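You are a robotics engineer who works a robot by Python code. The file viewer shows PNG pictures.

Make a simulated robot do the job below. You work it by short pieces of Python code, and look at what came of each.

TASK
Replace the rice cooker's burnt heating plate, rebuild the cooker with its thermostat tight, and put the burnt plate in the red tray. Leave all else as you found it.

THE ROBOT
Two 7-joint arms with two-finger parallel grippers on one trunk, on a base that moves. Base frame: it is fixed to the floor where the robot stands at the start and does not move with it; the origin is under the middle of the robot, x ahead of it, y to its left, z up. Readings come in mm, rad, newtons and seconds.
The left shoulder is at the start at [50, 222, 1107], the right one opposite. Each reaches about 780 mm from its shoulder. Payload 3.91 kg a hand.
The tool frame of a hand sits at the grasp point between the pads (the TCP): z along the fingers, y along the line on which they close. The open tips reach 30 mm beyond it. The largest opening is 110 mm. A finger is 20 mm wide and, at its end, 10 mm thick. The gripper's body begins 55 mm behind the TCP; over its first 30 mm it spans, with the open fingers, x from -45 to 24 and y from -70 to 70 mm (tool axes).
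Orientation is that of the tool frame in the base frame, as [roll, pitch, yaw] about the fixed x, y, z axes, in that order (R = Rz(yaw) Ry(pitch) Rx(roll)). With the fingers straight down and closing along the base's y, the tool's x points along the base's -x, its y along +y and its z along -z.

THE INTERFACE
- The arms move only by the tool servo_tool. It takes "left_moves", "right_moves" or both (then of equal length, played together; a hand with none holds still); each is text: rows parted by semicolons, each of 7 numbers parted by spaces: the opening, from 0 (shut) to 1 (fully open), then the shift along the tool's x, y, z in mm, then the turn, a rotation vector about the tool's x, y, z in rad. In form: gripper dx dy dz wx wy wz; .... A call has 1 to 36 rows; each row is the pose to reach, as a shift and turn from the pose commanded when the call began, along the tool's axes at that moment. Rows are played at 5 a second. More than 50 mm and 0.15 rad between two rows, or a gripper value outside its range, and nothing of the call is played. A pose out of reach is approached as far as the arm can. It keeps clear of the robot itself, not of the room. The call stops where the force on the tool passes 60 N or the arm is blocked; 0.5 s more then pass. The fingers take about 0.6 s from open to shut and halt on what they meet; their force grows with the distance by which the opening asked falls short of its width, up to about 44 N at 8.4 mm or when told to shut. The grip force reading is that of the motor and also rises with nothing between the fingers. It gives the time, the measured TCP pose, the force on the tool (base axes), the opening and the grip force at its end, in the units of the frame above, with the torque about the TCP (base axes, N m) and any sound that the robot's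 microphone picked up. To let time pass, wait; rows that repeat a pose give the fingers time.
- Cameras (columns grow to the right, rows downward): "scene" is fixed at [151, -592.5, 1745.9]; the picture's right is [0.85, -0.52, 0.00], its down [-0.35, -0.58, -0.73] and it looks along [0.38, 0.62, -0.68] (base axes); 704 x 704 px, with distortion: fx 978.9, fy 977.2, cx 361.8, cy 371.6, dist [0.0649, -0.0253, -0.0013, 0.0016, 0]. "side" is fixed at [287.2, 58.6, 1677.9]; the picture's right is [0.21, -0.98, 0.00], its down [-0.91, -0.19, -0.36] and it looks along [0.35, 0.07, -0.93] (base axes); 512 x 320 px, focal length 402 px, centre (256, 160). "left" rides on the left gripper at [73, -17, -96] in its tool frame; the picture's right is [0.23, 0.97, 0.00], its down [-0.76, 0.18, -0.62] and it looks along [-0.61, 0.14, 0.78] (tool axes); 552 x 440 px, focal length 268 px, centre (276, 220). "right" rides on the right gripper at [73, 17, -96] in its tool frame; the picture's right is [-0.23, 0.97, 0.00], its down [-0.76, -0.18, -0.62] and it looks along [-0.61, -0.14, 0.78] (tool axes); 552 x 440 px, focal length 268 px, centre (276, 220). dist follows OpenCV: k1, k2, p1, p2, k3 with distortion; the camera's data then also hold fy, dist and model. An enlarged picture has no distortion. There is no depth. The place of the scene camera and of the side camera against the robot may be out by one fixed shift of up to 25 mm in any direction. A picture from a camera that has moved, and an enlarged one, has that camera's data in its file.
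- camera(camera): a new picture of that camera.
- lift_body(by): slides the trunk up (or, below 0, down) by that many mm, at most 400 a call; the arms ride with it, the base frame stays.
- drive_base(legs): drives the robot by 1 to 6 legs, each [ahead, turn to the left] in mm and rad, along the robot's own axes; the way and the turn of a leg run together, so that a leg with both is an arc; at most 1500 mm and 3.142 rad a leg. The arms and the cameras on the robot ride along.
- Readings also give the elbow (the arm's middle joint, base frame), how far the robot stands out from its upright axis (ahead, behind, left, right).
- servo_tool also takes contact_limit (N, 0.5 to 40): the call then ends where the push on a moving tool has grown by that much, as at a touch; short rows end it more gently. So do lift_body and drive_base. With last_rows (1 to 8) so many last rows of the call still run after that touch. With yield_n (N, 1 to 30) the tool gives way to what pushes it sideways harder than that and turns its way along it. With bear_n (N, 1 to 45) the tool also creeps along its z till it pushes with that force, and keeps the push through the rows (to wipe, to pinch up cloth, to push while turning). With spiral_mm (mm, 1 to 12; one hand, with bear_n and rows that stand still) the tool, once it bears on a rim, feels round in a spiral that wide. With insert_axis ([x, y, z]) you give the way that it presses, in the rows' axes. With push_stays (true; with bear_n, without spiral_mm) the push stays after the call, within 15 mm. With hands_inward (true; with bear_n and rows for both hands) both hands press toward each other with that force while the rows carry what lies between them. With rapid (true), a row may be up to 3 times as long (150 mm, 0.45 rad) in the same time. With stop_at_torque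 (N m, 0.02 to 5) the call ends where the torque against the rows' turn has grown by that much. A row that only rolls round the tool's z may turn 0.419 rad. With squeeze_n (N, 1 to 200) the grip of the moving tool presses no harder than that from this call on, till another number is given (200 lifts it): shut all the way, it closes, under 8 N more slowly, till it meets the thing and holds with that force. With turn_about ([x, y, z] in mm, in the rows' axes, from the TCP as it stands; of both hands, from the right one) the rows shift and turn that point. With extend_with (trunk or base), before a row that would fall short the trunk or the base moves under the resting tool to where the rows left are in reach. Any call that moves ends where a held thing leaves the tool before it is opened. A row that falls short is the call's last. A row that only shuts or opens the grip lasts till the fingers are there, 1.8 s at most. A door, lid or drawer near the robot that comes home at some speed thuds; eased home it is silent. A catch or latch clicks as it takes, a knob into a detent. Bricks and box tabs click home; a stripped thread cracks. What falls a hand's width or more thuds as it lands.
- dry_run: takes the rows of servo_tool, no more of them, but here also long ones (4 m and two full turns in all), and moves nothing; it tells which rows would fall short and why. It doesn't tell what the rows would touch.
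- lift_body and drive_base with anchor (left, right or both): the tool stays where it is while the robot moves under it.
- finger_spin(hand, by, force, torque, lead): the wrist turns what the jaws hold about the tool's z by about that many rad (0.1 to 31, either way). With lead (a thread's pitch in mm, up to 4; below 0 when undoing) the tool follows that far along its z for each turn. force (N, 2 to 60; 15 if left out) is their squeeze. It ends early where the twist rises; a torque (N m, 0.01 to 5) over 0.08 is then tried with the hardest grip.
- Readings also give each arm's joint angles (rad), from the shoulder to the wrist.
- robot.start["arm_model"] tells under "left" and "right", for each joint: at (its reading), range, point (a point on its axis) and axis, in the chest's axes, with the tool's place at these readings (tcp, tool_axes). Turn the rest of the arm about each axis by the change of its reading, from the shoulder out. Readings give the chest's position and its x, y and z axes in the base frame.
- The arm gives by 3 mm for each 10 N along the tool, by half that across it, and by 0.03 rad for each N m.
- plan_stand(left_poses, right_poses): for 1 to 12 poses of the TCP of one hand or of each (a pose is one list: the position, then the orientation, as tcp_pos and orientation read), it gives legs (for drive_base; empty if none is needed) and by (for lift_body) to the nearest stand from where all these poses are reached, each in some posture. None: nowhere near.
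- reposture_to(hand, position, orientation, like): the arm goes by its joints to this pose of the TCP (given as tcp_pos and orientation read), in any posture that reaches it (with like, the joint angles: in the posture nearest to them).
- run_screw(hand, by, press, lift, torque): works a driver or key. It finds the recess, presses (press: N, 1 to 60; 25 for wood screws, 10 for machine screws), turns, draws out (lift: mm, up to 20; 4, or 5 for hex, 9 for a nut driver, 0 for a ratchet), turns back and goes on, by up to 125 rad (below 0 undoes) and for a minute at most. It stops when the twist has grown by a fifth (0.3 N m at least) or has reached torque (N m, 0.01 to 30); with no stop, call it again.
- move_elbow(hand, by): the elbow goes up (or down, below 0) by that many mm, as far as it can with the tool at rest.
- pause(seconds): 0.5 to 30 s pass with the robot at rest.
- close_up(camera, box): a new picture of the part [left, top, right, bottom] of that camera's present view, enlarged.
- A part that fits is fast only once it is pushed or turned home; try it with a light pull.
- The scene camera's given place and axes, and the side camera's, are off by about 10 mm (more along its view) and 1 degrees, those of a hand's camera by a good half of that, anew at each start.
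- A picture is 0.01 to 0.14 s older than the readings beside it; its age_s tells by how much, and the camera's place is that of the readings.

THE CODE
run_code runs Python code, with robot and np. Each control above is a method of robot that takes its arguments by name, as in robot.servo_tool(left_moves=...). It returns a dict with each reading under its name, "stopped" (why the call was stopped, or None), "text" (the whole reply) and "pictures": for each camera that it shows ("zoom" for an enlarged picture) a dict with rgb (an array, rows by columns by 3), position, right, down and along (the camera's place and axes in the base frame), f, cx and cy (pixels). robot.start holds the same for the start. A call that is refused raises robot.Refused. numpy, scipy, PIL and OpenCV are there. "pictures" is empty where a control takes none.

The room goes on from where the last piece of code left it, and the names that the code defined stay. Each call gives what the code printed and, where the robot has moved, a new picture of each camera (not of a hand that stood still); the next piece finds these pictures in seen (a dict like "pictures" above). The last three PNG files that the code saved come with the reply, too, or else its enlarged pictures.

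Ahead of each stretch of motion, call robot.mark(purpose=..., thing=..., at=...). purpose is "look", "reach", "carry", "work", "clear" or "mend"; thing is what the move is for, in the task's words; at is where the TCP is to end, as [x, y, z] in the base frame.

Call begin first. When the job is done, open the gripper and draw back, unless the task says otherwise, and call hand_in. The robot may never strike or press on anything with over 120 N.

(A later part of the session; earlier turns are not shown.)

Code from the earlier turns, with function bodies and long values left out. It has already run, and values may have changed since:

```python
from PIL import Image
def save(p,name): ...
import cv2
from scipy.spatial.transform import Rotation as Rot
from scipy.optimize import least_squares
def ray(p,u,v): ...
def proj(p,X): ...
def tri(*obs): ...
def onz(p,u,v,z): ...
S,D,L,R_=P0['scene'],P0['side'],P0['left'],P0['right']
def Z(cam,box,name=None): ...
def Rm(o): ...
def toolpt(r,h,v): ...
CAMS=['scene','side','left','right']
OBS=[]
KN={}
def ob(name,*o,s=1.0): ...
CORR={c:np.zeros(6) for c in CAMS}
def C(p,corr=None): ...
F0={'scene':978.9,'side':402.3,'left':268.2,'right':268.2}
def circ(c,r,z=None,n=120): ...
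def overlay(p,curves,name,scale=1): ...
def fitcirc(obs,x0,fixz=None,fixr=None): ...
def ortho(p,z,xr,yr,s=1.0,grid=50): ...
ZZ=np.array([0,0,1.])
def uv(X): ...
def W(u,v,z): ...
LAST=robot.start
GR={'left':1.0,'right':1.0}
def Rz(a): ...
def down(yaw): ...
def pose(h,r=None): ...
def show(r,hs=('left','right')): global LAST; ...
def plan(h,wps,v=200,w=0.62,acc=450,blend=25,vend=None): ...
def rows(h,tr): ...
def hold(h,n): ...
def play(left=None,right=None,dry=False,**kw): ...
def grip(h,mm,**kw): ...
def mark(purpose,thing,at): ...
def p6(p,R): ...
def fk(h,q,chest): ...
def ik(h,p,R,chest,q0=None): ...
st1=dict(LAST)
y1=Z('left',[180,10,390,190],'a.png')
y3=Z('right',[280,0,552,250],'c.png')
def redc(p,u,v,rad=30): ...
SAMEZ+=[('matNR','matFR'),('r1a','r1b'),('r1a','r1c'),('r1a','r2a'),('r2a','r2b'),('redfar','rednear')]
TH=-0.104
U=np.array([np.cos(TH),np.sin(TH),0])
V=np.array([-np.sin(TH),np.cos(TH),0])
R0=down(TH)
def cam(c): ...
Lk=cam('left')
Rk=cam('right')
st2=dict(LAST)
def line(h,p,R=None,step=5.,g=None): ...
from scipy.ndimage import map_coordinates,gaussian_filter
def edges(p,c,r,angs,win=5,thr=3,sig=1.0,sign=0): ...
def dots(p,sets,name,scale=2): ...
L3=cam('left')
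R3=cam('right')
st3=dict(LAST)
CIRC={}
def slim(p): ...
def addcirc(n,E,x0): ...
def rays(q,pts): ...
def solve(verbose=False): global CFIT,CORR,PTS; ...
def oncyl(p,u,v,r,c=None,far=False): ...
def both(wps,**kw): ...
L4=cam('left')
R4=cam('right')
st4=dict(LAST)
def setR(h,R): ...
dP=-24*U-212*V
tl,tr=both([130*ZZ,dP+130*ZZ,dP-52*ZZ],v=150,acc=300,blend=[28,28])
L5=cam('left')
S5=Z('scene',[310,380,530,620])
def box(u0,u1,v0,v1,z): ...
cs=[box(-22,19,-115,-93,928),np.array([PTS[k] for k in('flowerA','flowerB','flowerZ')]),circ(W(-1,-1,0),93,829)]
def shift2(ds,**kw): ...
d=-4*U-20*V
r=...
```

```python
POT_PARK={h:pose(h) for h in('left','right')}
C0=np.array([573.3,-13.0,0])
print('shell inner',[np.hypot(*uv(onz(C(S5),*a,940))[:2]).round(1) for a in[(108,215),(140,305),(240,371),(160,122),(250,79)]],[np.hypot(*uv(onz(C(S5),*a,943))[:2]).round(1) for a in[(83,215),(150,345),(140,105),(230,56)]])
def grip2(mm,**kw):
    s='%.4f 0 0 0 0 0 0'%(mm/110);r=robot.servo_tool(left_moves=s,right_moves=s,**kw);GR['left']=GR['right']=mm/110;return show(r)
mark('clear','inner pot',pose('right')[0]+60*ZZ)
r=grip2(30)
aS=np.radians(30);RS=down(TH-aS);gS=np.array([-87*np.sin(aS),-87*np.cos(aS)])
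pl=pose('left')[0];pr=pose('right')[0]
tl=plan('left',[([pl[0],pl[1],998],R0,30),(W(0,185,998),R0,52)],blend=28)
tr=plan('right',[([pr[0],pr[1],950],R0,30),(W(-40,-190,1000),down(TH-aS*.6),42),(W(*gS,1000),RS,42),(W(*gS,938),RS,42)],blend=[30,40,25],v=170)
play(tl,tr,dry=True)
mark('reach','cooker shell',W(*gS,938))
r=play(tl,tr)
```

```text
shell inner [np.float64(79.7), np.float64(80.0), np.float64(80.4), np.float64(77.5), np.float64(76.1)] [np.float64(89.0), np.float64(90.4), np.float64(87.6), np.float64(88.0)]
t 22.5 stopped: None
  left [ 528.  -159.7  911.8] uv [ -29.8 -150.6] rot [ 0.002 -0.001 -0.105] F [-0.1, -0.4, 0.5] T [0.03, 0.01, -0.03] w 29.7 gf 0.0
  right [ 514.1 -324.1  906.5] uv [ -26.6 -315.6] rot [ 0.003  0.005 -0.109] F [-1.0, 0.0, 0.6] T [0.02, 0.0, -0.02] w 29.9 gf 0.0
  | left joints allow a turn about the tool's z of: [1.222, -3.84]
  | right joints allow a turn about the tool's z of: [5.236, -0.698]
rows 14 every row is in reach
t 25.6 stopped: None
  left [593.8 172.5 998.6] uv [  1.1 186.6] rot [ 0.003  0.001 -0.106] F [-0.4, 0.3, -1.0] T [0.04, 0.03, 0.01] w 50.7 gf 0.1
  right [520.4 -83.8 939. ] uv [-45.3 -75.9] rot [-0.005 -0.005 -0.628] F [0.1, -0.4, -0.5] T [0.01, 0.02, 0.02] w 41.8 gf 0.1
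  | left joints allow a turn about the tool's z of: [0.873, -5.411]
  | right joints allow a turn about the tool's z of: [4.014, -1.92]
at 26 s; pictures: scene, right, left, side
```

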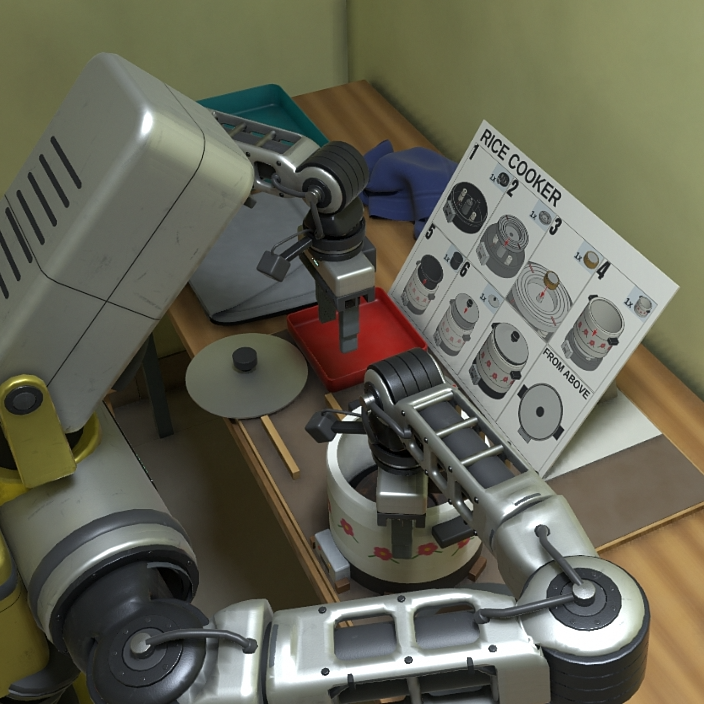

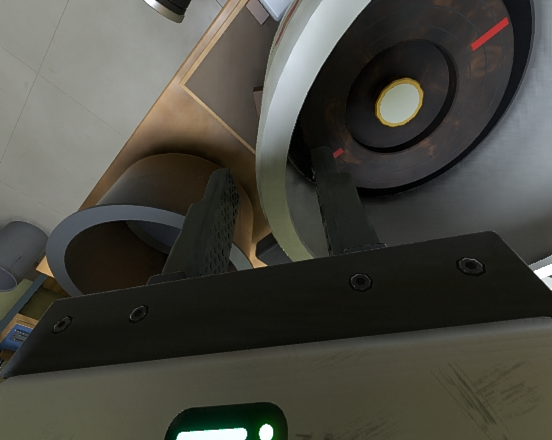

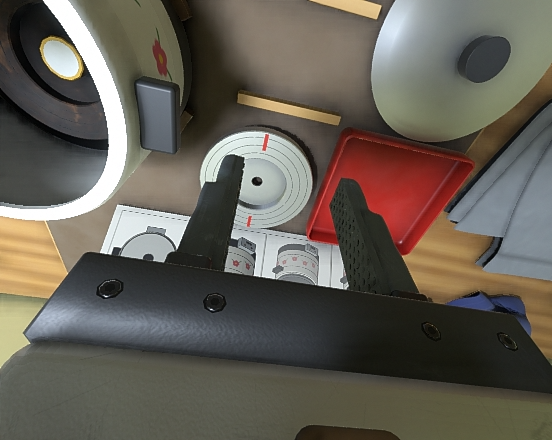

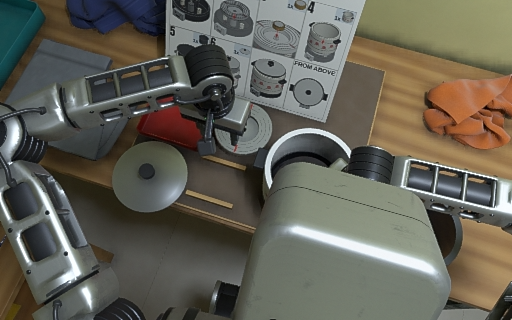

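```python
L6=cam('left');R6=cam('right');st6=dict(LAST)
l6=Z('left',[0,0,250,225],'a.png');r6=Z('right',[300,0,552,210],'b.png');s6=Z('scene',[310,400,500,600],'c.png');d6=Z('side',[250,110,370,190])
l6t=Z('left',[20,25,110,95]);r6t=Z('right',[355,65,445,137])
```

```text
at 26 s; pictures: a.png, b.png, c.png
```

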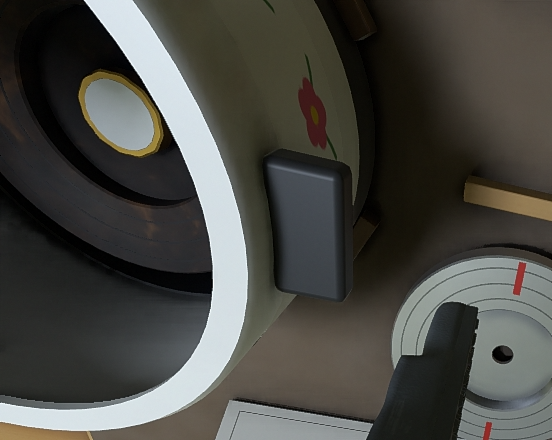

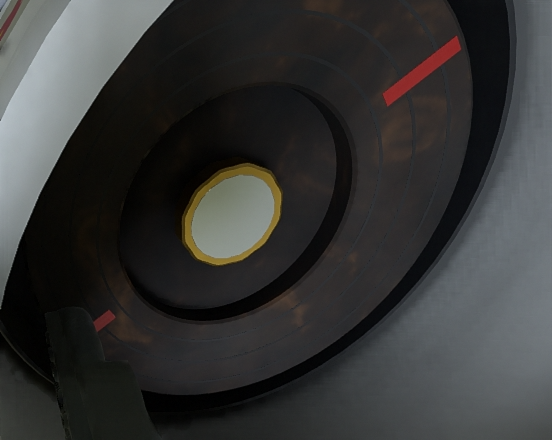

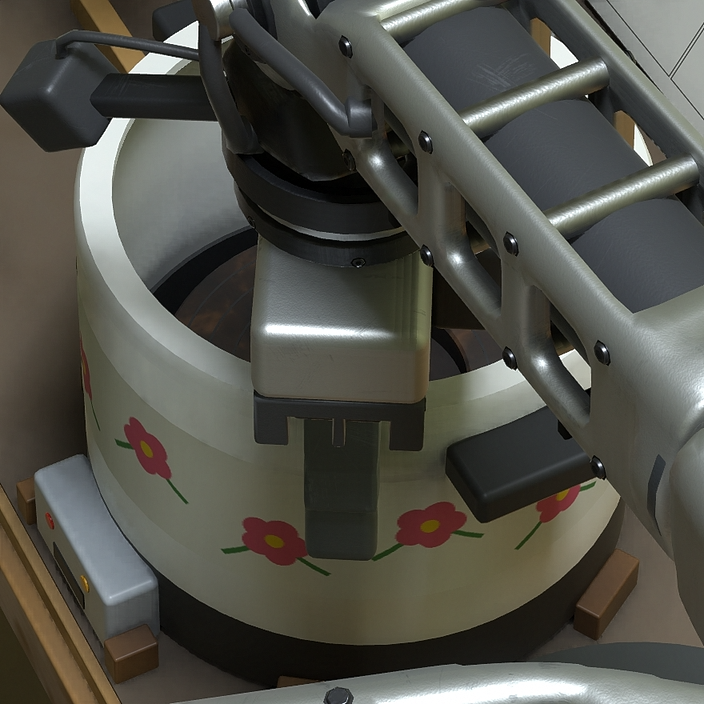

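```python
gS=np.array([-86*np.sin(aS),-86*np.cos(aS)])
r=play(right=[(W(*gS,938),RS,26/110),(W(*gS,938),RS,0)],squeeze_n=200)
SH_HOME=pose('right');R7=cam('right');r7=Z('right',[300,0,552,210]);L7=cam('left');st7=dict(LAST)
assert 8<r['right_width']<18
mark('carry','cooker shell',W(125+gS[0],-378+gS[1],890))
setR('right',RS)
r=play(right=line('right',pose('right')[0]+20*ZZ,step=5),contact_limit=15)
```

```text
t 26.3 stopped: None
  right [522.3 -81.2 937.5] uv [-43.6 -73.1] rot [-0.002  0.004 -0.629] F [-1.9, -1.2, 4.3] T [-0.17, 0.19, -0.01] w 11.3 gf 44.1
  | right joints allow a turn about the tool's z of: [4.014, -1.92]
t 27.5 stopped: None
  right [522.5 -79.9 958. ] uv [-43.6 -71.8] rot [ 0.001  0.004 -0.629] F [-0.4, -0.7, -3.5] T [-0.25, 0.17, 0.0] w 11.3 gf 43.9
  | right joints allow a turn about the tool's z of: [4.538, -1.92]
at 28 s; pictures: scene, right, side, 099_zoom.png
```

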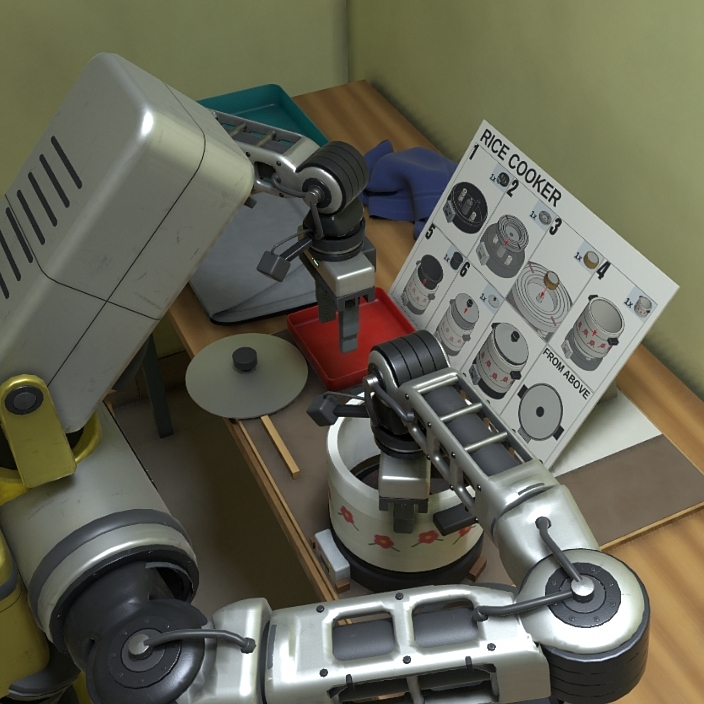

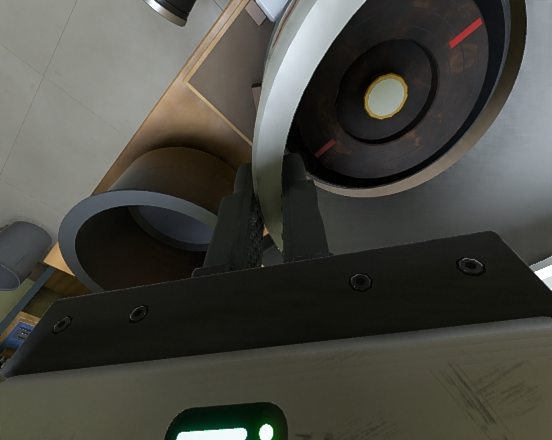

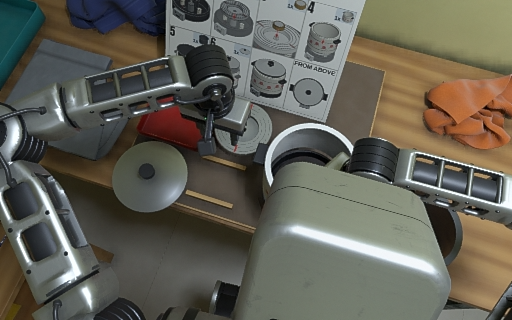

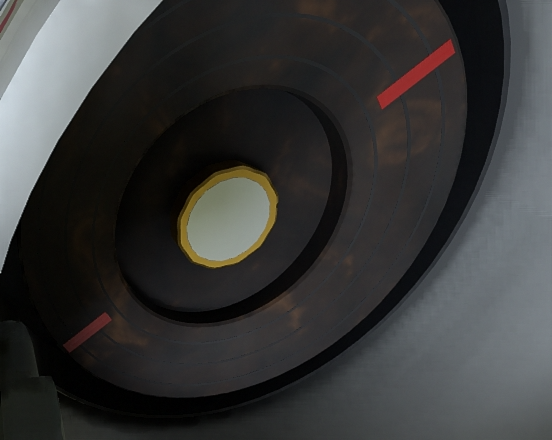

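```python
L8=cam('left');R8=cam('right');s8=Z('scene',[310,400,500,600],'a.png');st8=dict(LAST)
print('rag',[uv(onz(C(D),*a,783)) for a in [(423,115),(430,132),(470,148),(500,145)]],[uv(onz(C(Lk),*a,783)) for a in [(5,203),(70,218),(105,240)]])
print('table corner',uv(onz(C(R_),39,171,781)),uv(onz(C(Rk),150,268,781)))
dS=120*U-376*V;p=SH_HOME[0]
setR('right',RS)
tr=plan('right',[(p+88*ZZ,RS,None),(p+dS+88*ZZ,RS,None),(p+dS-30*ZZ,RS,None)],v=180,acc=350,blend=[30,28])
play(right=tr,dry=True)
```

```text
rag [array([ 293.3, -237.9,  783. ]), array([ 251.7, -262.2,  783. ]), array([ 239.6, -362.6,  783. ]), array([ 271. , -432.5,  783. ])] [array([ 243.1, -367.2,  783. ]), array([ 252.6, -279.9,  783. ]), array([ 290.7, -235.3,  783. ])]
table corner [-121.2 -487.7  781. ] [ 255.1 -490.3  781. ]
rows 20 every row is in reach
at 28 s; pictures: scene, side, a.png
```

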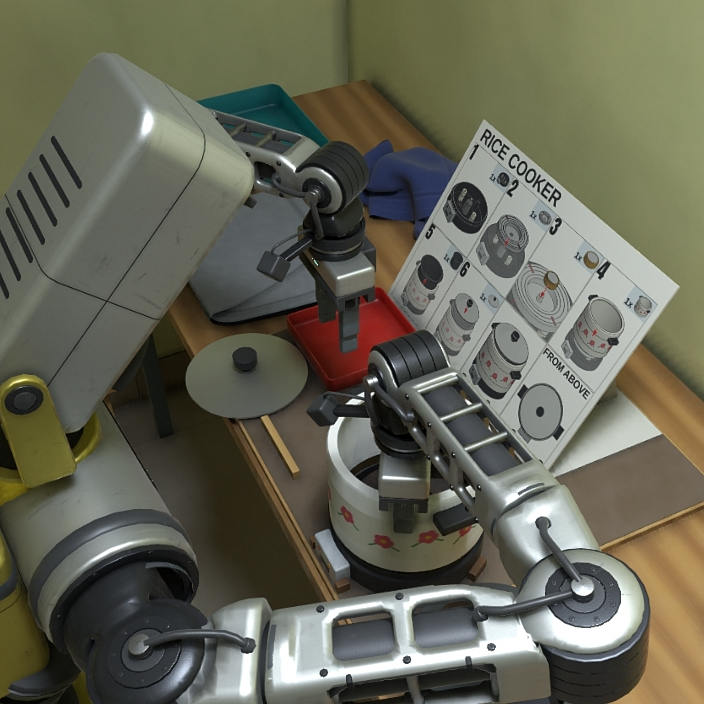

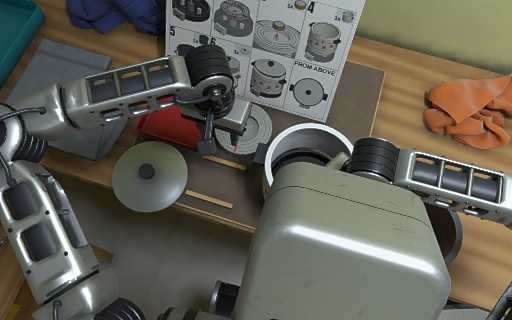

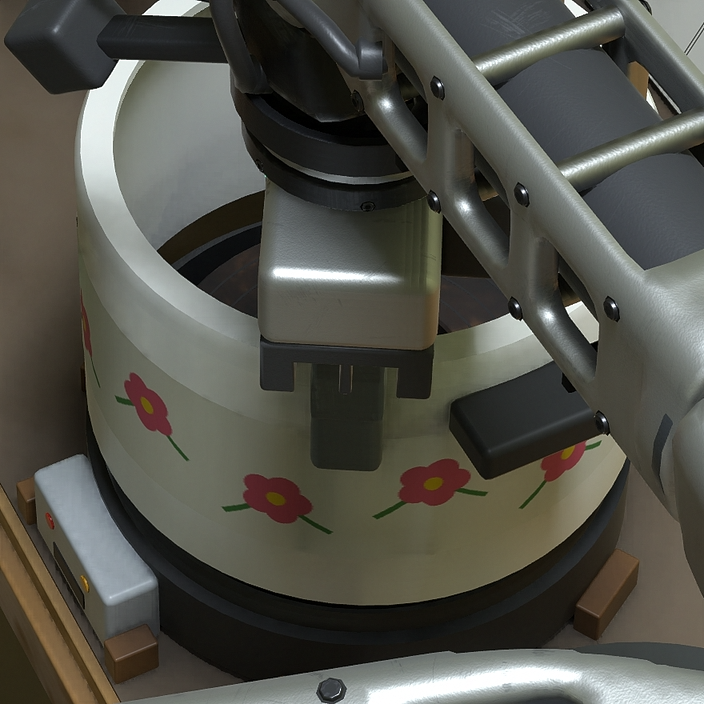

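```python
mark('carry','cooker shell',p+dS-48*ZZ)
r=play(right=tr)
if r['stopped'] is None and r['right_wrist_force'][2]<-2:
    setR('right',RS)
    r=play(right=line('right',pose('right')[0]-28*ZZ,step=4.5),contact_limit=4)
```

```text
t 32.0 stopped: None
  right [ 603.1 -469.1  903.8] uv [  77.  -450.5] rot [-0.001 -0.002 -0.629] F [-1.0, 0.5, -3.3] T [-0.21, 0.22, 0.02] w 11.3 gf 44.4
  | right joints allow a turn about the tool's z of: [5.236, -0.698]
t 33.6 stopped: stopped in row 6 (right hand): the force on the tool changed by as much as was asked; the commanded pose now lies on the row's line, as far along as the tool got
  right [ 603.6 -469.1  891.7] uv [  77.5 -450.5] rot [-0.001 -0.002 -0.629] F [0.6, -0.1, -2.4] T [-0.21, 0.24, 0.05] w 11.3 gf 43.7
  | right joints allow a turn about the tool's z of: [5.236, -0.698]
  | stopped in row 6 (right hand): the force on the tool changed by as much as was asked; the commanded pose now lies on the row's line, as far along as the tool got
at 34 s; pictures: scene, right, side
```

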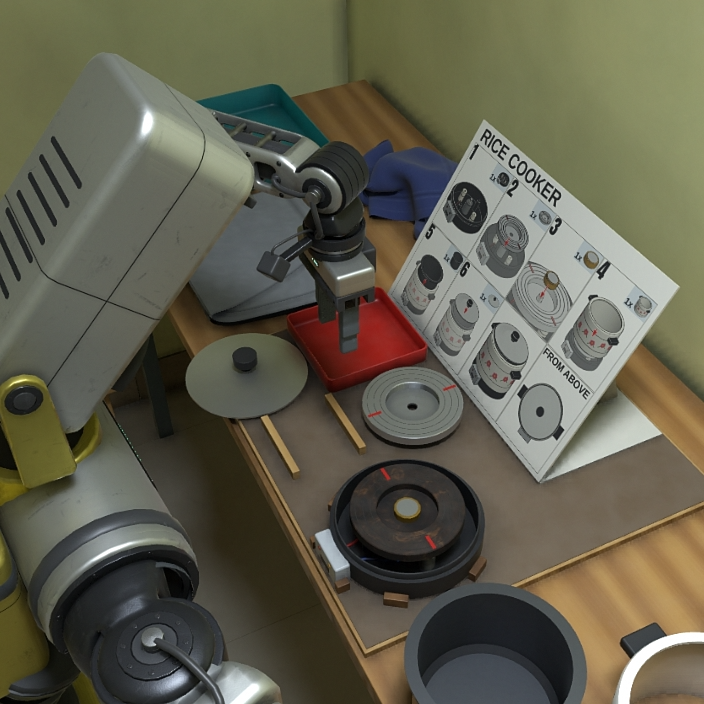

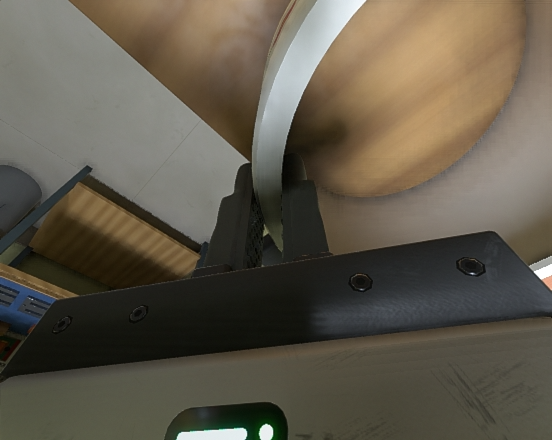

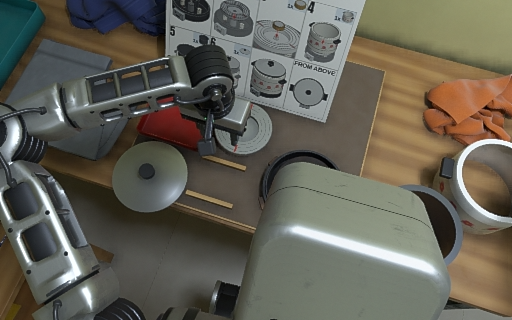

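```python
SH_PARK=pose('right');R9=cam('right');L9=cam('left');S9=cam('scene')
s9=Z('scene',[320,435,495,610],'a.png');s9n=Z('scene',[353,347,473,467],'b.png');l9=Z('left',[0,0,210,170],'c.png');s9t=Z('scene',[348,450,468,570]);l9t=Z('left',[15,20,115,100])
```

```text
at 34 s; pictures: a.png, b.png, c.png
```

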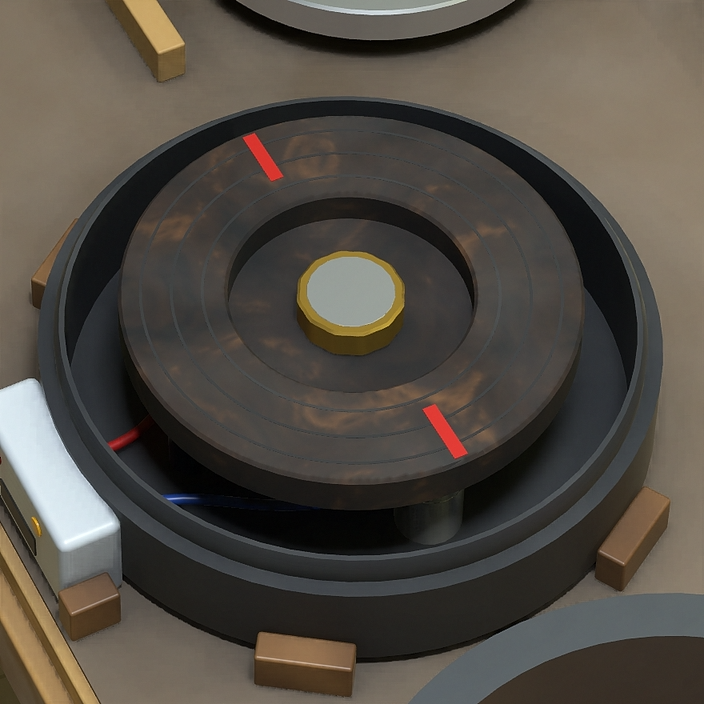

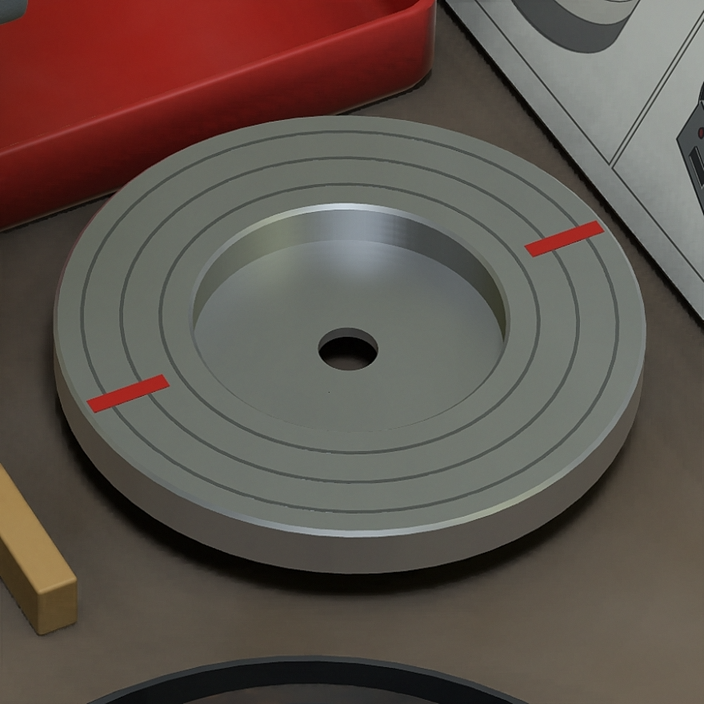

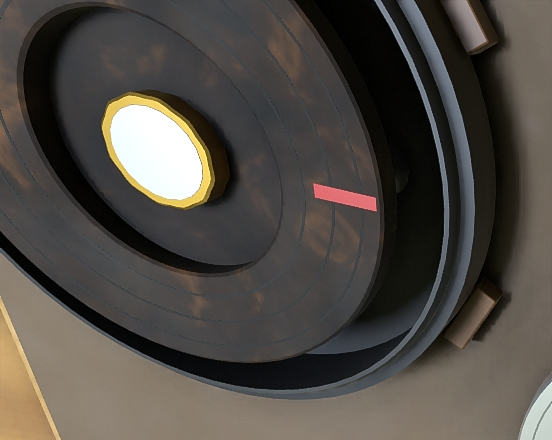

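```python
from scipy.ndimage import label,binary_fill_holes
def disc(p,u,v):
    im=gaussian_filter(p['rgb'].astype(float),(.7,.7,0));b=im[int(v),int(u),2]
    lb,_=label(im[...,2]>0.62*b);m=binary_fill_holes(lb==lb[int(v),int(u)]);Y,X=np.nonzero(m)
    o,d=rays(C(p),np.c_[X,Y]);t=(848-o[2])/d[:,2];Pw=o+d*t[:,None];w=t**3
    c=(Pw*w[:,None]).sum(0)/w.sum();return (p,*proj(C(p),c))
def redm(p,X,rad=13):
    """centre of a red mark near the 3D point X"""
    im=p['rgb'].astype(float);Y_,X_=np.nonzero((im[...,0]>1.55*im[...,1])&(im[...,0]-im[...,1]>45)&(abs(im[...,1]-im[...,2])<25))
    o,d=rays(C(p),np.c_[X_,Y_]);t=(X[2]-o[2])/d[:,2];Pw=o+d*t[:,None];c=np.array(X)
    for _ in range(3):
        w=t**3*(np.linalg.norm(Pw-c,axis=1)<rad);c=(Pw*w[:,None]).sum(0)/w.sum()
    return (p,*proj(C(p),c))
T0=W(0,0,848)
od=[disc(p,*proj(C(p),T0)) for p in(s9t,l9t,r6t,r7,R8)]
print(tri(*[(C(p),u,v) for p,u,v in od]))
ob('therm',*od,s=0.6)
ob('oldL',*[redm(p,W(0,56,846)) for p in(s9t,l9,r6,r7,R8)],s=0.6)
ob('oldR',*[redm(p,W(0,-56,846)) for p in(s9t,r7)],s=0.6)
ob('rednear',redm(s9n,PTS['rednear']),redm(l6,PTS['rednear']),s=0.6);ob('redfar',redm(s9n,PTS['redfar']),redm(L6,PTS['redfar']),s=0.6)
ob('hole',(s9n,348,349),(l6,502.5,353.5))
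OBS[:]=[o for o in OBS if not(o[0] in('r1b',))]
solve(True)
zt=PTS['therm'][2]
def ortho2(p,c,half,s):
    g=np.arange(half,-half,-1/s);A,B=np.meshgrid(g,g,indexing='ij')
    X=np.array(c)+A.ravel()[:,None]*U+B.ravel()[:,None]*V
    q=proj(C(p),X).reshape(*A.shape,2).astype(np.float32);im=cv2.remap(p['rgb'],q[...,0],q[...,1],cv2.INTER_CUBIC)
    n=int(half*s);cv2.drawMarker(im,(n,n),(0,255,0),cv2.MARKER_CROSS,14,1);return im
Image.fromarray(np.hstack([ortho2(p,PTS['therm']-0.5*ZZ,22,9) for p in(s9t,l9t,r6t)])).save('a.png')
```

```text
(array([574.022, -12.696, 844.579]), array([0.831, 0.942, 1.19 , 0.815, 0.476]))
Traceback (most recent call last):
  File "code37", line 24, in <module>
    solve(True)
    ~~~~~^^^^^^
  File "code25", line 39, in solve
    sol=least_squares(res,x0,loss='soft_l1',f_scale=1.5,x_scale=np.r_[np.tile([1,1,1,.001,.001,.001],4),np.ones(len(x0)-24)],max_nfev=25)
  File "code25", line 34, in res
    for a,b in SAMEZ: r.append((X[a][2]-X[b][2])/0.3)
                                        ~^^^
KeyError: 'r1b'
at 34 s; pictures: none, as the robot has not moved
```

```python
SAMEZ=[s for s in SAMEZ if 'r1b' not in s]+[('oldL','oldR')]
NU={}
def pk(p): return (p['cam'],)+tuple(np.round(p['position'],1))
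def C(p,corr=None,nu=None):
    c=(corr or CORR)[p['cam']]+(NU if nu is None else nu).get(pk(p),0)
    A=np.c_[p['right'],p['down'],p['along']]
    q=dict(p);q['position']=np.array(p['position'])+A@c[:3]
    q['right'],q['down'],q['along']=(A@cv2.Rodrigues(np.array(c[3:],float))[0]).T
    return q
def solve(verbose=False):
    global CORR,PTS,CFIT,NU
    names=sorted({o[0] for o in OBS});cn=list(CIRC);ni={n:i for i,n in enumerate(names)}
    G={}
    for n,p,u,v,s in OBS:
        A=np.c_[p['right'],p['down'],p['along']];d=A.T@ray(p,u,v)[1]
        G.setdefault(pk(p),[p,[]])[1].append((ni[n],d[0]/d[2],d[1]/d[2],s*max(0.7,0.3*p['f']/F0[p['cam']])/p['f']))
    for g in G.values(): g[1]=np.array(g[1])
    keys=sorted({k for k in G if k[0] in('left','right')}|{pk(p) for n in cn for p,_ in CIRC[n][0] if p['cam'] in('left','right')})
    X0=[KN[n] if n in KN else tri(*[(C(o[1]),o[2],o[3]) for o in OBS if o[0]==n])[0] for n in names]
    k0=24+6*len(keys);m=k0+3*len(names)
    x0=np.r_[np.concatenate([CORR[c] for c in CAMS]),np.zeros(6*len(keys)),np.ravel(X0),np.ravel([CIRC[n][1] for n in cn])]
    pri=np.r_[np.tile([12]*3+[.015]*3,2),np.tile([4]*3+[.008]*3,2),np.tile([.5]*3+[.0015]*3,len(keys))]
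    def un(x): return {c:x[6*i:6*i+6] for i,c in enumerate(CAMS)},dict(zip(keys,x[24:k0].reshape(-1,6))),x[k0:m].reshape(-1,3),x[m:].reshape(-1,4)
    def res(x,show=False):
        co,nu,X,cs=un(x);r=[x[:k0]/pri]
        for k,(p,a) in G.items():
            q=C(p,co,nu);Y=(X[a[:,0].astype(int)]-q['position'])@np.c_[q['right'],q['down'],q['along']]
            e=(Y[:,:2]/Y[:,2:]-a[:,1:3])/a[:,3:];r.append(e.ravel())
            if show:
                for i,ee in zip(a[:,0],e):
                    if np.linalg.norm(ee)>2.5: print(names[int(i)],k[0],ee)
        for n,c in zip(cn,cs):
            for p,pts in CIRC[n][0]:
                o,d=rays(C(p,co,nu),pts);t=(c[2]-o[2])/d[:,2];e=np.linalg.norm(o[:2]+d[:,:2]*t[:,None]-c[:2],axis=1)-c[3]
                r.append(e/(0.25*np.sqrt(max(1,len(e)/4))))
        r+=[(X[ni[n]]-KN[n])/0.9 for n in KN if n in ni]+[[(X[ni[a],2]-X[ni[b],2])/0.3] for a,b in SAMEZ]
        return np.concatenate(r)
    sol=least_squares(res,x0,loss='soft_l1',f_scale=1.5,x_scale=np.r_[np.tile([1,1,1,.002,.002,.002],k0//6),np.ones(len(x0)-k0)],max_nfev=20)
    CORR,NU,X,cs=un(sol.x);PTS=dict(zip(names,X));CFIT=dict(zip(cn,cs))
    res(sol.x,True);print('cost',sol.cost)
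    for c in CAMS: print(c,CORR[c])
    for n in cn: print(n,CFIT[n].round(1),uv(CFIT[n][:3]))
    if verbose:
        for n in names:
            if n not in KN: print(n,uv(PTS[n]))
solve(True)
def ortho2(p,c,half,s):
    g=np.arange(half,-half,-1/s);A,B=np.meshgrid(g,g,indexing='ij')
    X=np.array(c)+A.ravel()[:,None]*U+B.ravel()[:,None]*V
    q=proj(C(p),X).reshape(*A.shape,2).astype(np.float32);im=cv2.remap(p['rgb'],q[...,0],q[...,1],cv2.INTER_CUBIC)
    n=int(half*s);cv2.drawMarker(im,(n,n),(0,255,0),cv2.MARKER_CROSS,14,1);return im
Image.fromarray(np.hstack([ortho2(p,PTS['therm']-0.5*ZZ,22,9) for p in(s9t,l9t,r6t)])).save('a.png')
```

```text
oldR scene [-0.63  -4.144]
r2b left [-0.958  2.753]
cost 102.89426757192106
scene [ 10.743  -4.087 -11.691  -0.013  -0.002   0.011]
side [ 8.763 -2.812  1.597  0.     0.016 -0.011]
left [-4.265 -2.356 -1.717 -0.012 -0.016 -0.001]
right [ 2.861  3.13  -2.517 -0.012 -0.008  0.005]
potin [573.6 -13.2 954.9  74.9] [  0.3  -0.2 954.9]
cardB2 [189.8 204.6 801.6]
cardB3 [189.2 103.5 803.3]
cardBR [189.3   3.8 803.7]
cardM3 [255.1 104.9 915.8]
cardknob [219.5  54.5 855. ]
flowerA [-64.5 -66.3 875.2]
flowerB [-88.2 -24.2 886.5]
flowerC [-89.1  24.  876.9]
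flowerZ [-23.2 -89.8 887.6]
hole [101.6 175.4 806.4]
knob [  0.9   0.9 992.1]
matFR [ 384.4 -116.   791.1]
matNL [-112.4  413.2  791.1]
matNR [-109.7 -117.4  791.1]
oldL [  0.8  57.  844.3]
oldR [  4.1 -51.6 839. ]
r1a [-78.9 139.1 804.5]
r1c [-79.8 249.2 804.5]
r2a [ 13.9 249.9 804.5]
r2b [  4.7 248.7 804.5]
redfar [157.8 175.2 818.1]
redlamp [-107.7   12.6  814.5]
rednear [ 45.1 175.6 818. ]
therm [  1.3   0.1 843.7]
yellamp [-107.8  -15.4  815. ]
at 34 s; pictures: a.png
```

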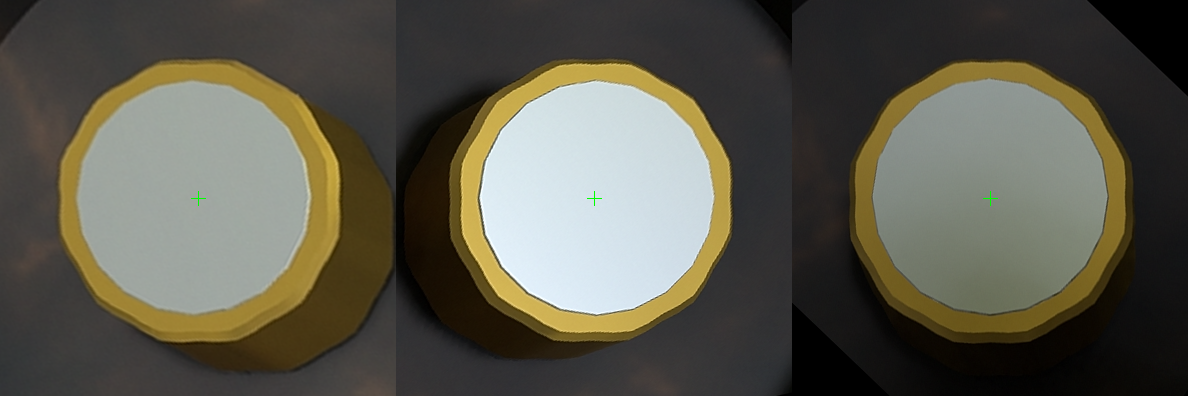

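```python
OBS[:]=[o for o in OBS if o[0]!='oldR']
def to(p,q,u,v): o,d=ray(q,u,v);return (p,*proj(p,o+500*d))
ob('oldR',(s9,445,431.5),(r7,87.5,332))
solve()
print(uv(PTS['therm']),uv(PTS['oldL']),uv(PTS['oldR']))
TC=PTS['therm'].copy()
mark('clear','cooker shell',SH_PARK[0]+60*ZZ)
r=grip('right',34)
setR('right',RS)
tr=plan('right',[(pose('right')[0]+72*ZZ,RS,34),([TC[0],TC[1],958],RS,41),([TC[0],TC[1],882],RS,41)],blend=[26,45])
play(right=tr,dry=True)
mark('reach','thermostat',[TC[0],TC[1],865])
r=play(right=tr)
```

```text
r2b left [-0.936  2.752]
cost 69.2686158320054
scene [ 13.936  -1.846 -10.561  -0.011  -0.005   0.012]
side [13.322 -2.575  2.355  0.     0.01  -0.011]
left [-4.739 -2.382 -1.887 -0.011 -0.013 -0.   ]
right [ 2.781  2.872 -1.636 -0.011 -0.005  0.005]
potin [573.6 -13.  954.7  74.8] [  0.3   0.1 954.7]
[  0.9   0.4 844.2] [  0.4  57.1 845. ] [  1.2 -55.9 844.9]
t 34.2 stopped: None
  right [ 604.  -467.6  891.8] uv [  77.7 -449. ] rot [-0.001 -0.002 -0.629] F [-0.3, -0.6, 0.7] T [-0.01, -0.01, -0.01] w 33.6 gf 0.1
  | right joints allow a turn about the tool's z of: [5.236, -0.698]
rows 18 every row is in reach
t 38.2 stopped: None
  right [573.9 -12.3 884.4] uv [0.5 0.8] rot [-0.001  0.003 -0.632] F [0.4, 0.1, -0.5] T [0.0, -0.03, -0.06] w 39.4 gf 0.0
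  | right joints allow a turn about the tool's z of: [4.014, -1.92]
at 38 s; pictures: scene, right, side
```

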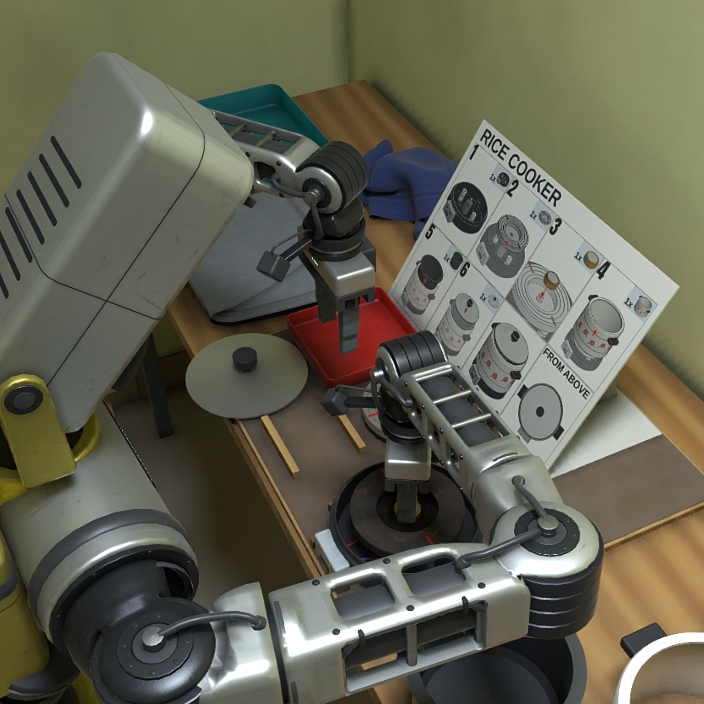

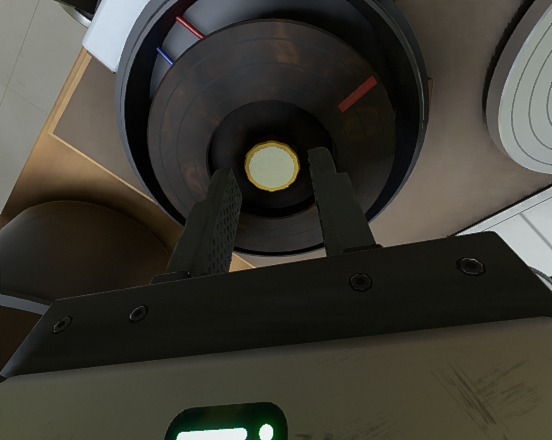

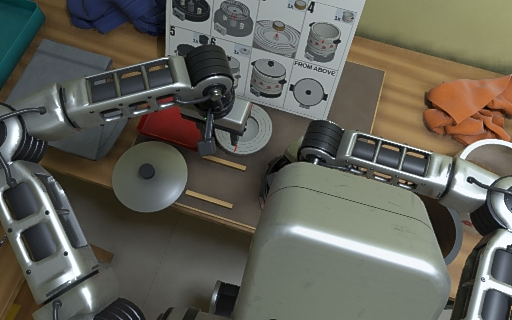

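```python
st10=dict(LAST)
r10=Z('right',[195,100,355,228]);l10=Z('left',[0,0,150,120]);s10=Z('scene',[348,450,468,570])
pairs={'right':[(robot.start,R_),(st1,y3),(st2,Rk),(st3,R3),(st4,R4),(st6,R6),(st7,R7),(st8,R8),(st10,r10)],'left':[(robot.start,L),(st1,y1),(st2,Lk),(st3,L3),(st4,L4),(st6,L6),(st7,L7),(st8,L8),(st10,l10)]}
TCAM={}
for h,ps in pairs.items():
    a=np.array([pose(h,s)[1].T@(p['position']-pose(h,s)[0]) for s,p in ps]);Ms=Rot.from_matrix([pose(h,s)[1].T@np.c_[p['right'],p['down'],p['along']] for s,p in ps])
    TCAM[h]=(a.mean(0),Ms.mean().as_matrix());print(h,a.mean(0),a.std(0),(Ms*Ms.mean().inv()).as_rotvec().std(0)*1000)
def toolcam(p):
    q=dict(p);q['position']=TCAM[p['cam']][0];q['right'],q['down'],q['along']=TCAM[p['cam']][1].T;return q
def fingers(w):
    t=np.linspace(0,1,9);o=[]
    for s in(-1,1):
        o+=[(-10+20*a,s*w/2,30) for a in t]+[(x,s*w/2,30-15*a) for a in t for x in(-10,10)]+[(10,s*(w/2+10*a),30) for a in t]
    return np.array(o)
pr,Rr=pose('right')
_,u,v=disc(r10,*proj(C(r10),TC));print('therm in tool',onz(C(toolcam(r10)),u,v,pr[2]-TC[2]),'expected',Rr.T@(TC-pr))
overlay(toolcam(r10),[fingers(39.4)],'a.png',1.5)
F=fingers(39.4)@Rr.T+pr
overlay(l10,[F,circ(TC,13)],'b.png',1.5);overlay(s10,[F,circ(TC,13)],'c.png')
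```

```text
right [ 72.905  16.556 -95.098] [0.451 0.956 0.569] [1.428 1.231 1.13 ]
left [ 71.886 -16.85  -95.636] [0.627 0.705 0.439] [1.185 1.522 0.871]
therm in tool [-0.809 -0.902 40.154] expected [-0.596  0.022 40.153]
at 38 s; pictures: a.png, b.png, c.png
```

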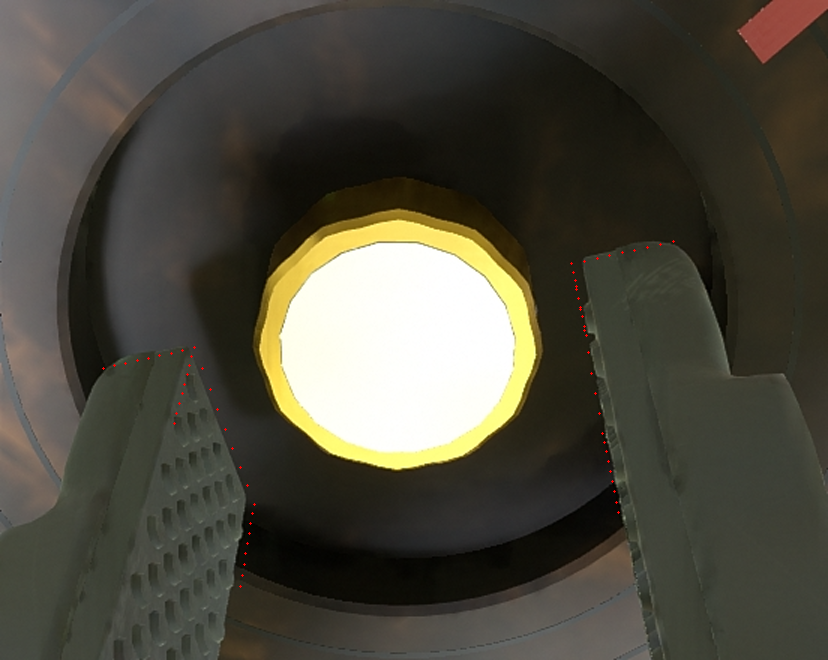

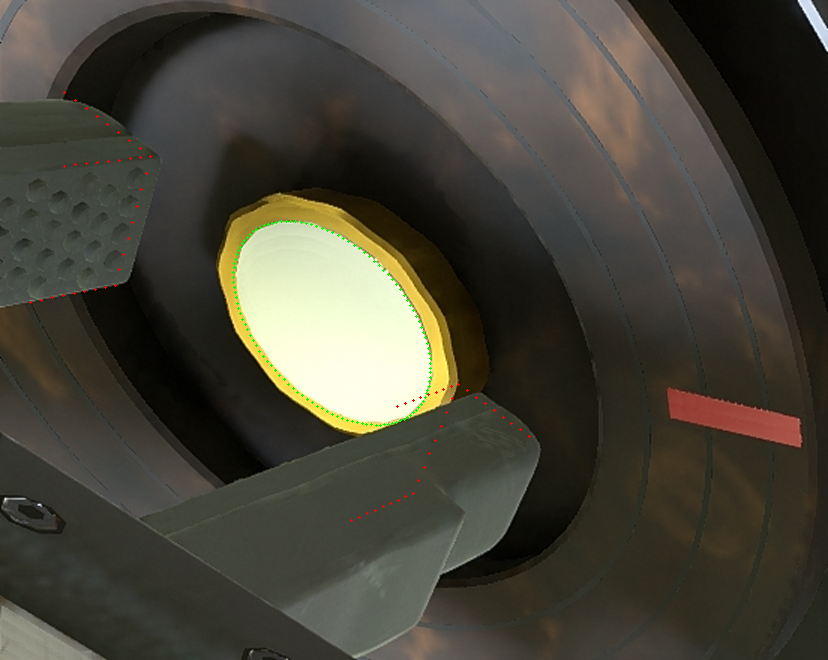

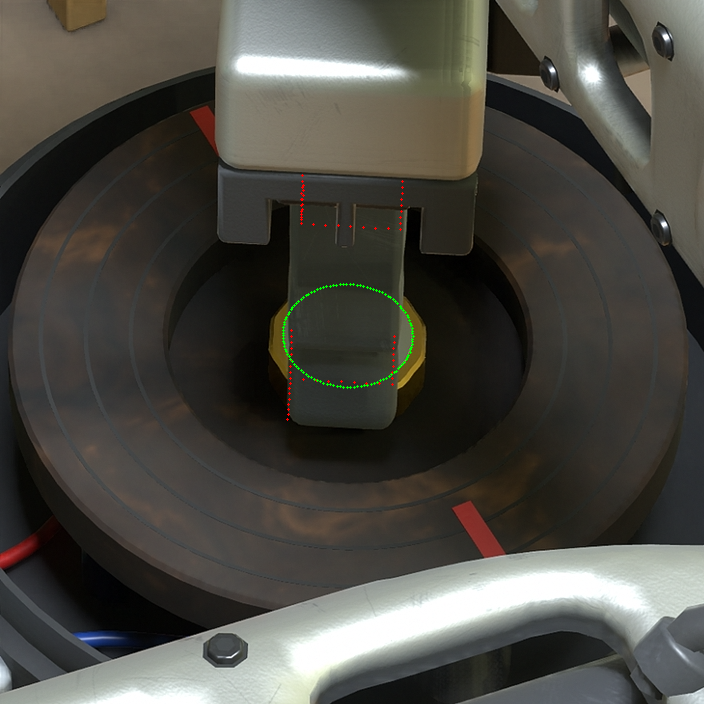

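```python
def rel(h,steps,**kw):
    """steps: (opening mm or None, dx,dy,dz[,wx,wy,wz]) in the tool's axes"""
    o=[]
    for s in steps:
        g=GR[h] if s[0] is None else s[0]/110;o.append(' '.join('%.4f'%a for a in [g]+list(s[1:])+[0]*(7-len(s))))
    r=robot.servo_tool(**{h+'_moves':'; '.join(o)},**kw);GR[h]=g;return show(r,(h,))
r=rel('right',[(None,-.7,-.7,z) for z in(5,10,15,19)],contact_limit=5)
TH_HOME=pose('right');r11=Z('right',[195,100,355,228]);st11=dict(LAST)
_,u,v=disc(r11,*proj(C(r11),TC));e=onz(C(toolcam(r11)),u,v,TH_HOME[0][2]-TC[2]);print('therm in tool',e)
if r['stopped'] is None and np.hypot(*e[:2])<1.3:
    mark('work','thermostat',TH_HOME[0]+6*ZZ)
    r=show(robot.finger_spin(hand='right',by=-25,force=20,torque=1.5,lead=-2),('right',))
```

```text
t 39.9 stopped: stopped in row 4 (right hand): the force on the tool changed by as much as was asked; the commanded pose now lies on the row's line, as far along as the tool got
  right [575.8 -14.9 865.3] uv [ 2.7 -1.6] rot [ 0.001  0.002 -0.632] F [-0.4, 0.5, 0.8] T [0.01, -0.01, 0.02] w 39.4 gf 0.1
  | right joints allow a turn about the tool's z of: [4.014, -1.745]
  | stopped in row 4 (right hand): the force on the tool changed by as much as was asked; the commanded pose now lies on the row's line, as far along as the tool got
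therm in tool [ 1.159  0.192 21.054]
at 40 s; pictures: scene, right, side, 127_zoom.png
```

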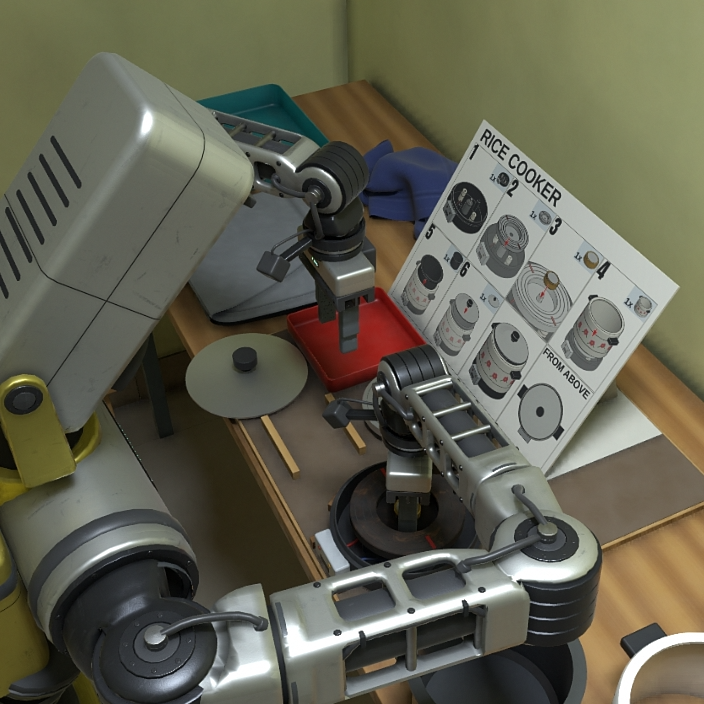

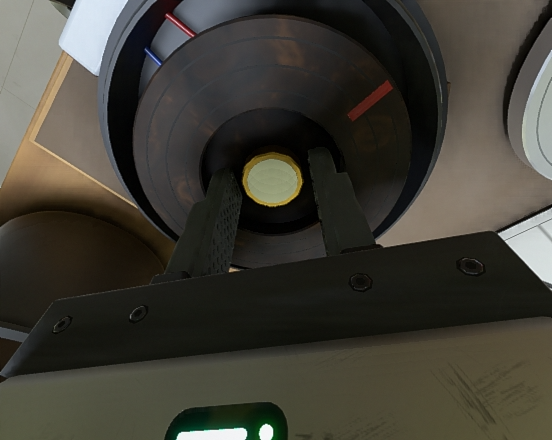

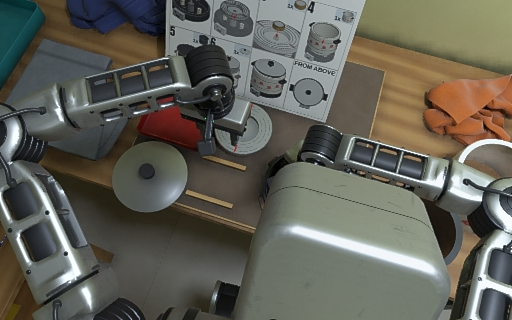

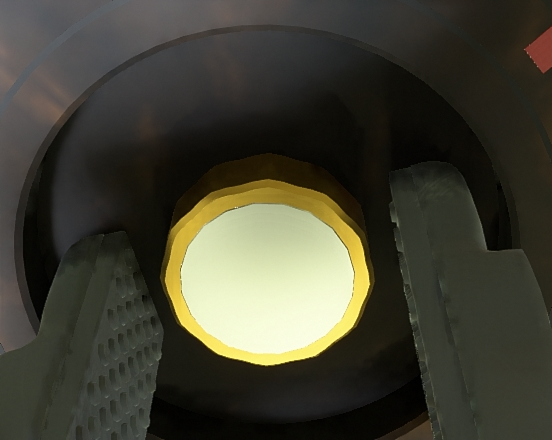

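```python
s11=Z('scene',[348,450,468,570]);l11=Z('left',[0,0,150,120])
def discfit(p,u,v,z):
    im=gaussian_filter(p['rgb'].astype(float),(.7,.7,0));b=im[int(v),int(u),2]
    lb,_=label(im[...,2]>0.62*b);m=binary_fill_holes(lb==lb[int(v),int(u)]);Y,X=np.nonzero(m)
    q=C(p);o,d=rays(q,np.c_[X,Y]);t=(z-o[2])/d[:,2];Pw=o+d*t[:,None];w=t**3/q['f']**2/abs(z-o[2])
    return (Pw*w[:,None]).sum(0)/w.sum(),np.sqrt(w.sum()/np.pi)
for p in(s9t,l9t,r6t,r10,r11): print(p['cam'],discfit(p,*proj(C(p),TC),TC[2]))
pr,Rr=pose('right');F=fingers(41)@Rr.T+pr
overlay(l11,[F,circ(TC,13)],'b.png',1.5);overlay(s11,[F,circ(TC,13)],'c.png')
```

```text
scene (array([574.132, -12.716, 844.246]), np.float64(12.960680028518318))
left (array([574.234, -12.647, 844.246]), np.float64(12.846605678086208))
right (array([574.3  , -12.665, 844.246]), np.float64(12.90661963830728))
right (array([574.689, -12.248, 844.246]), np.float64(13.088941937912033))
right (array([573.541, -13.394, 844.246]), np.float64(13.079037762802527))
at 40 s; pictures: b.png, c.png
```

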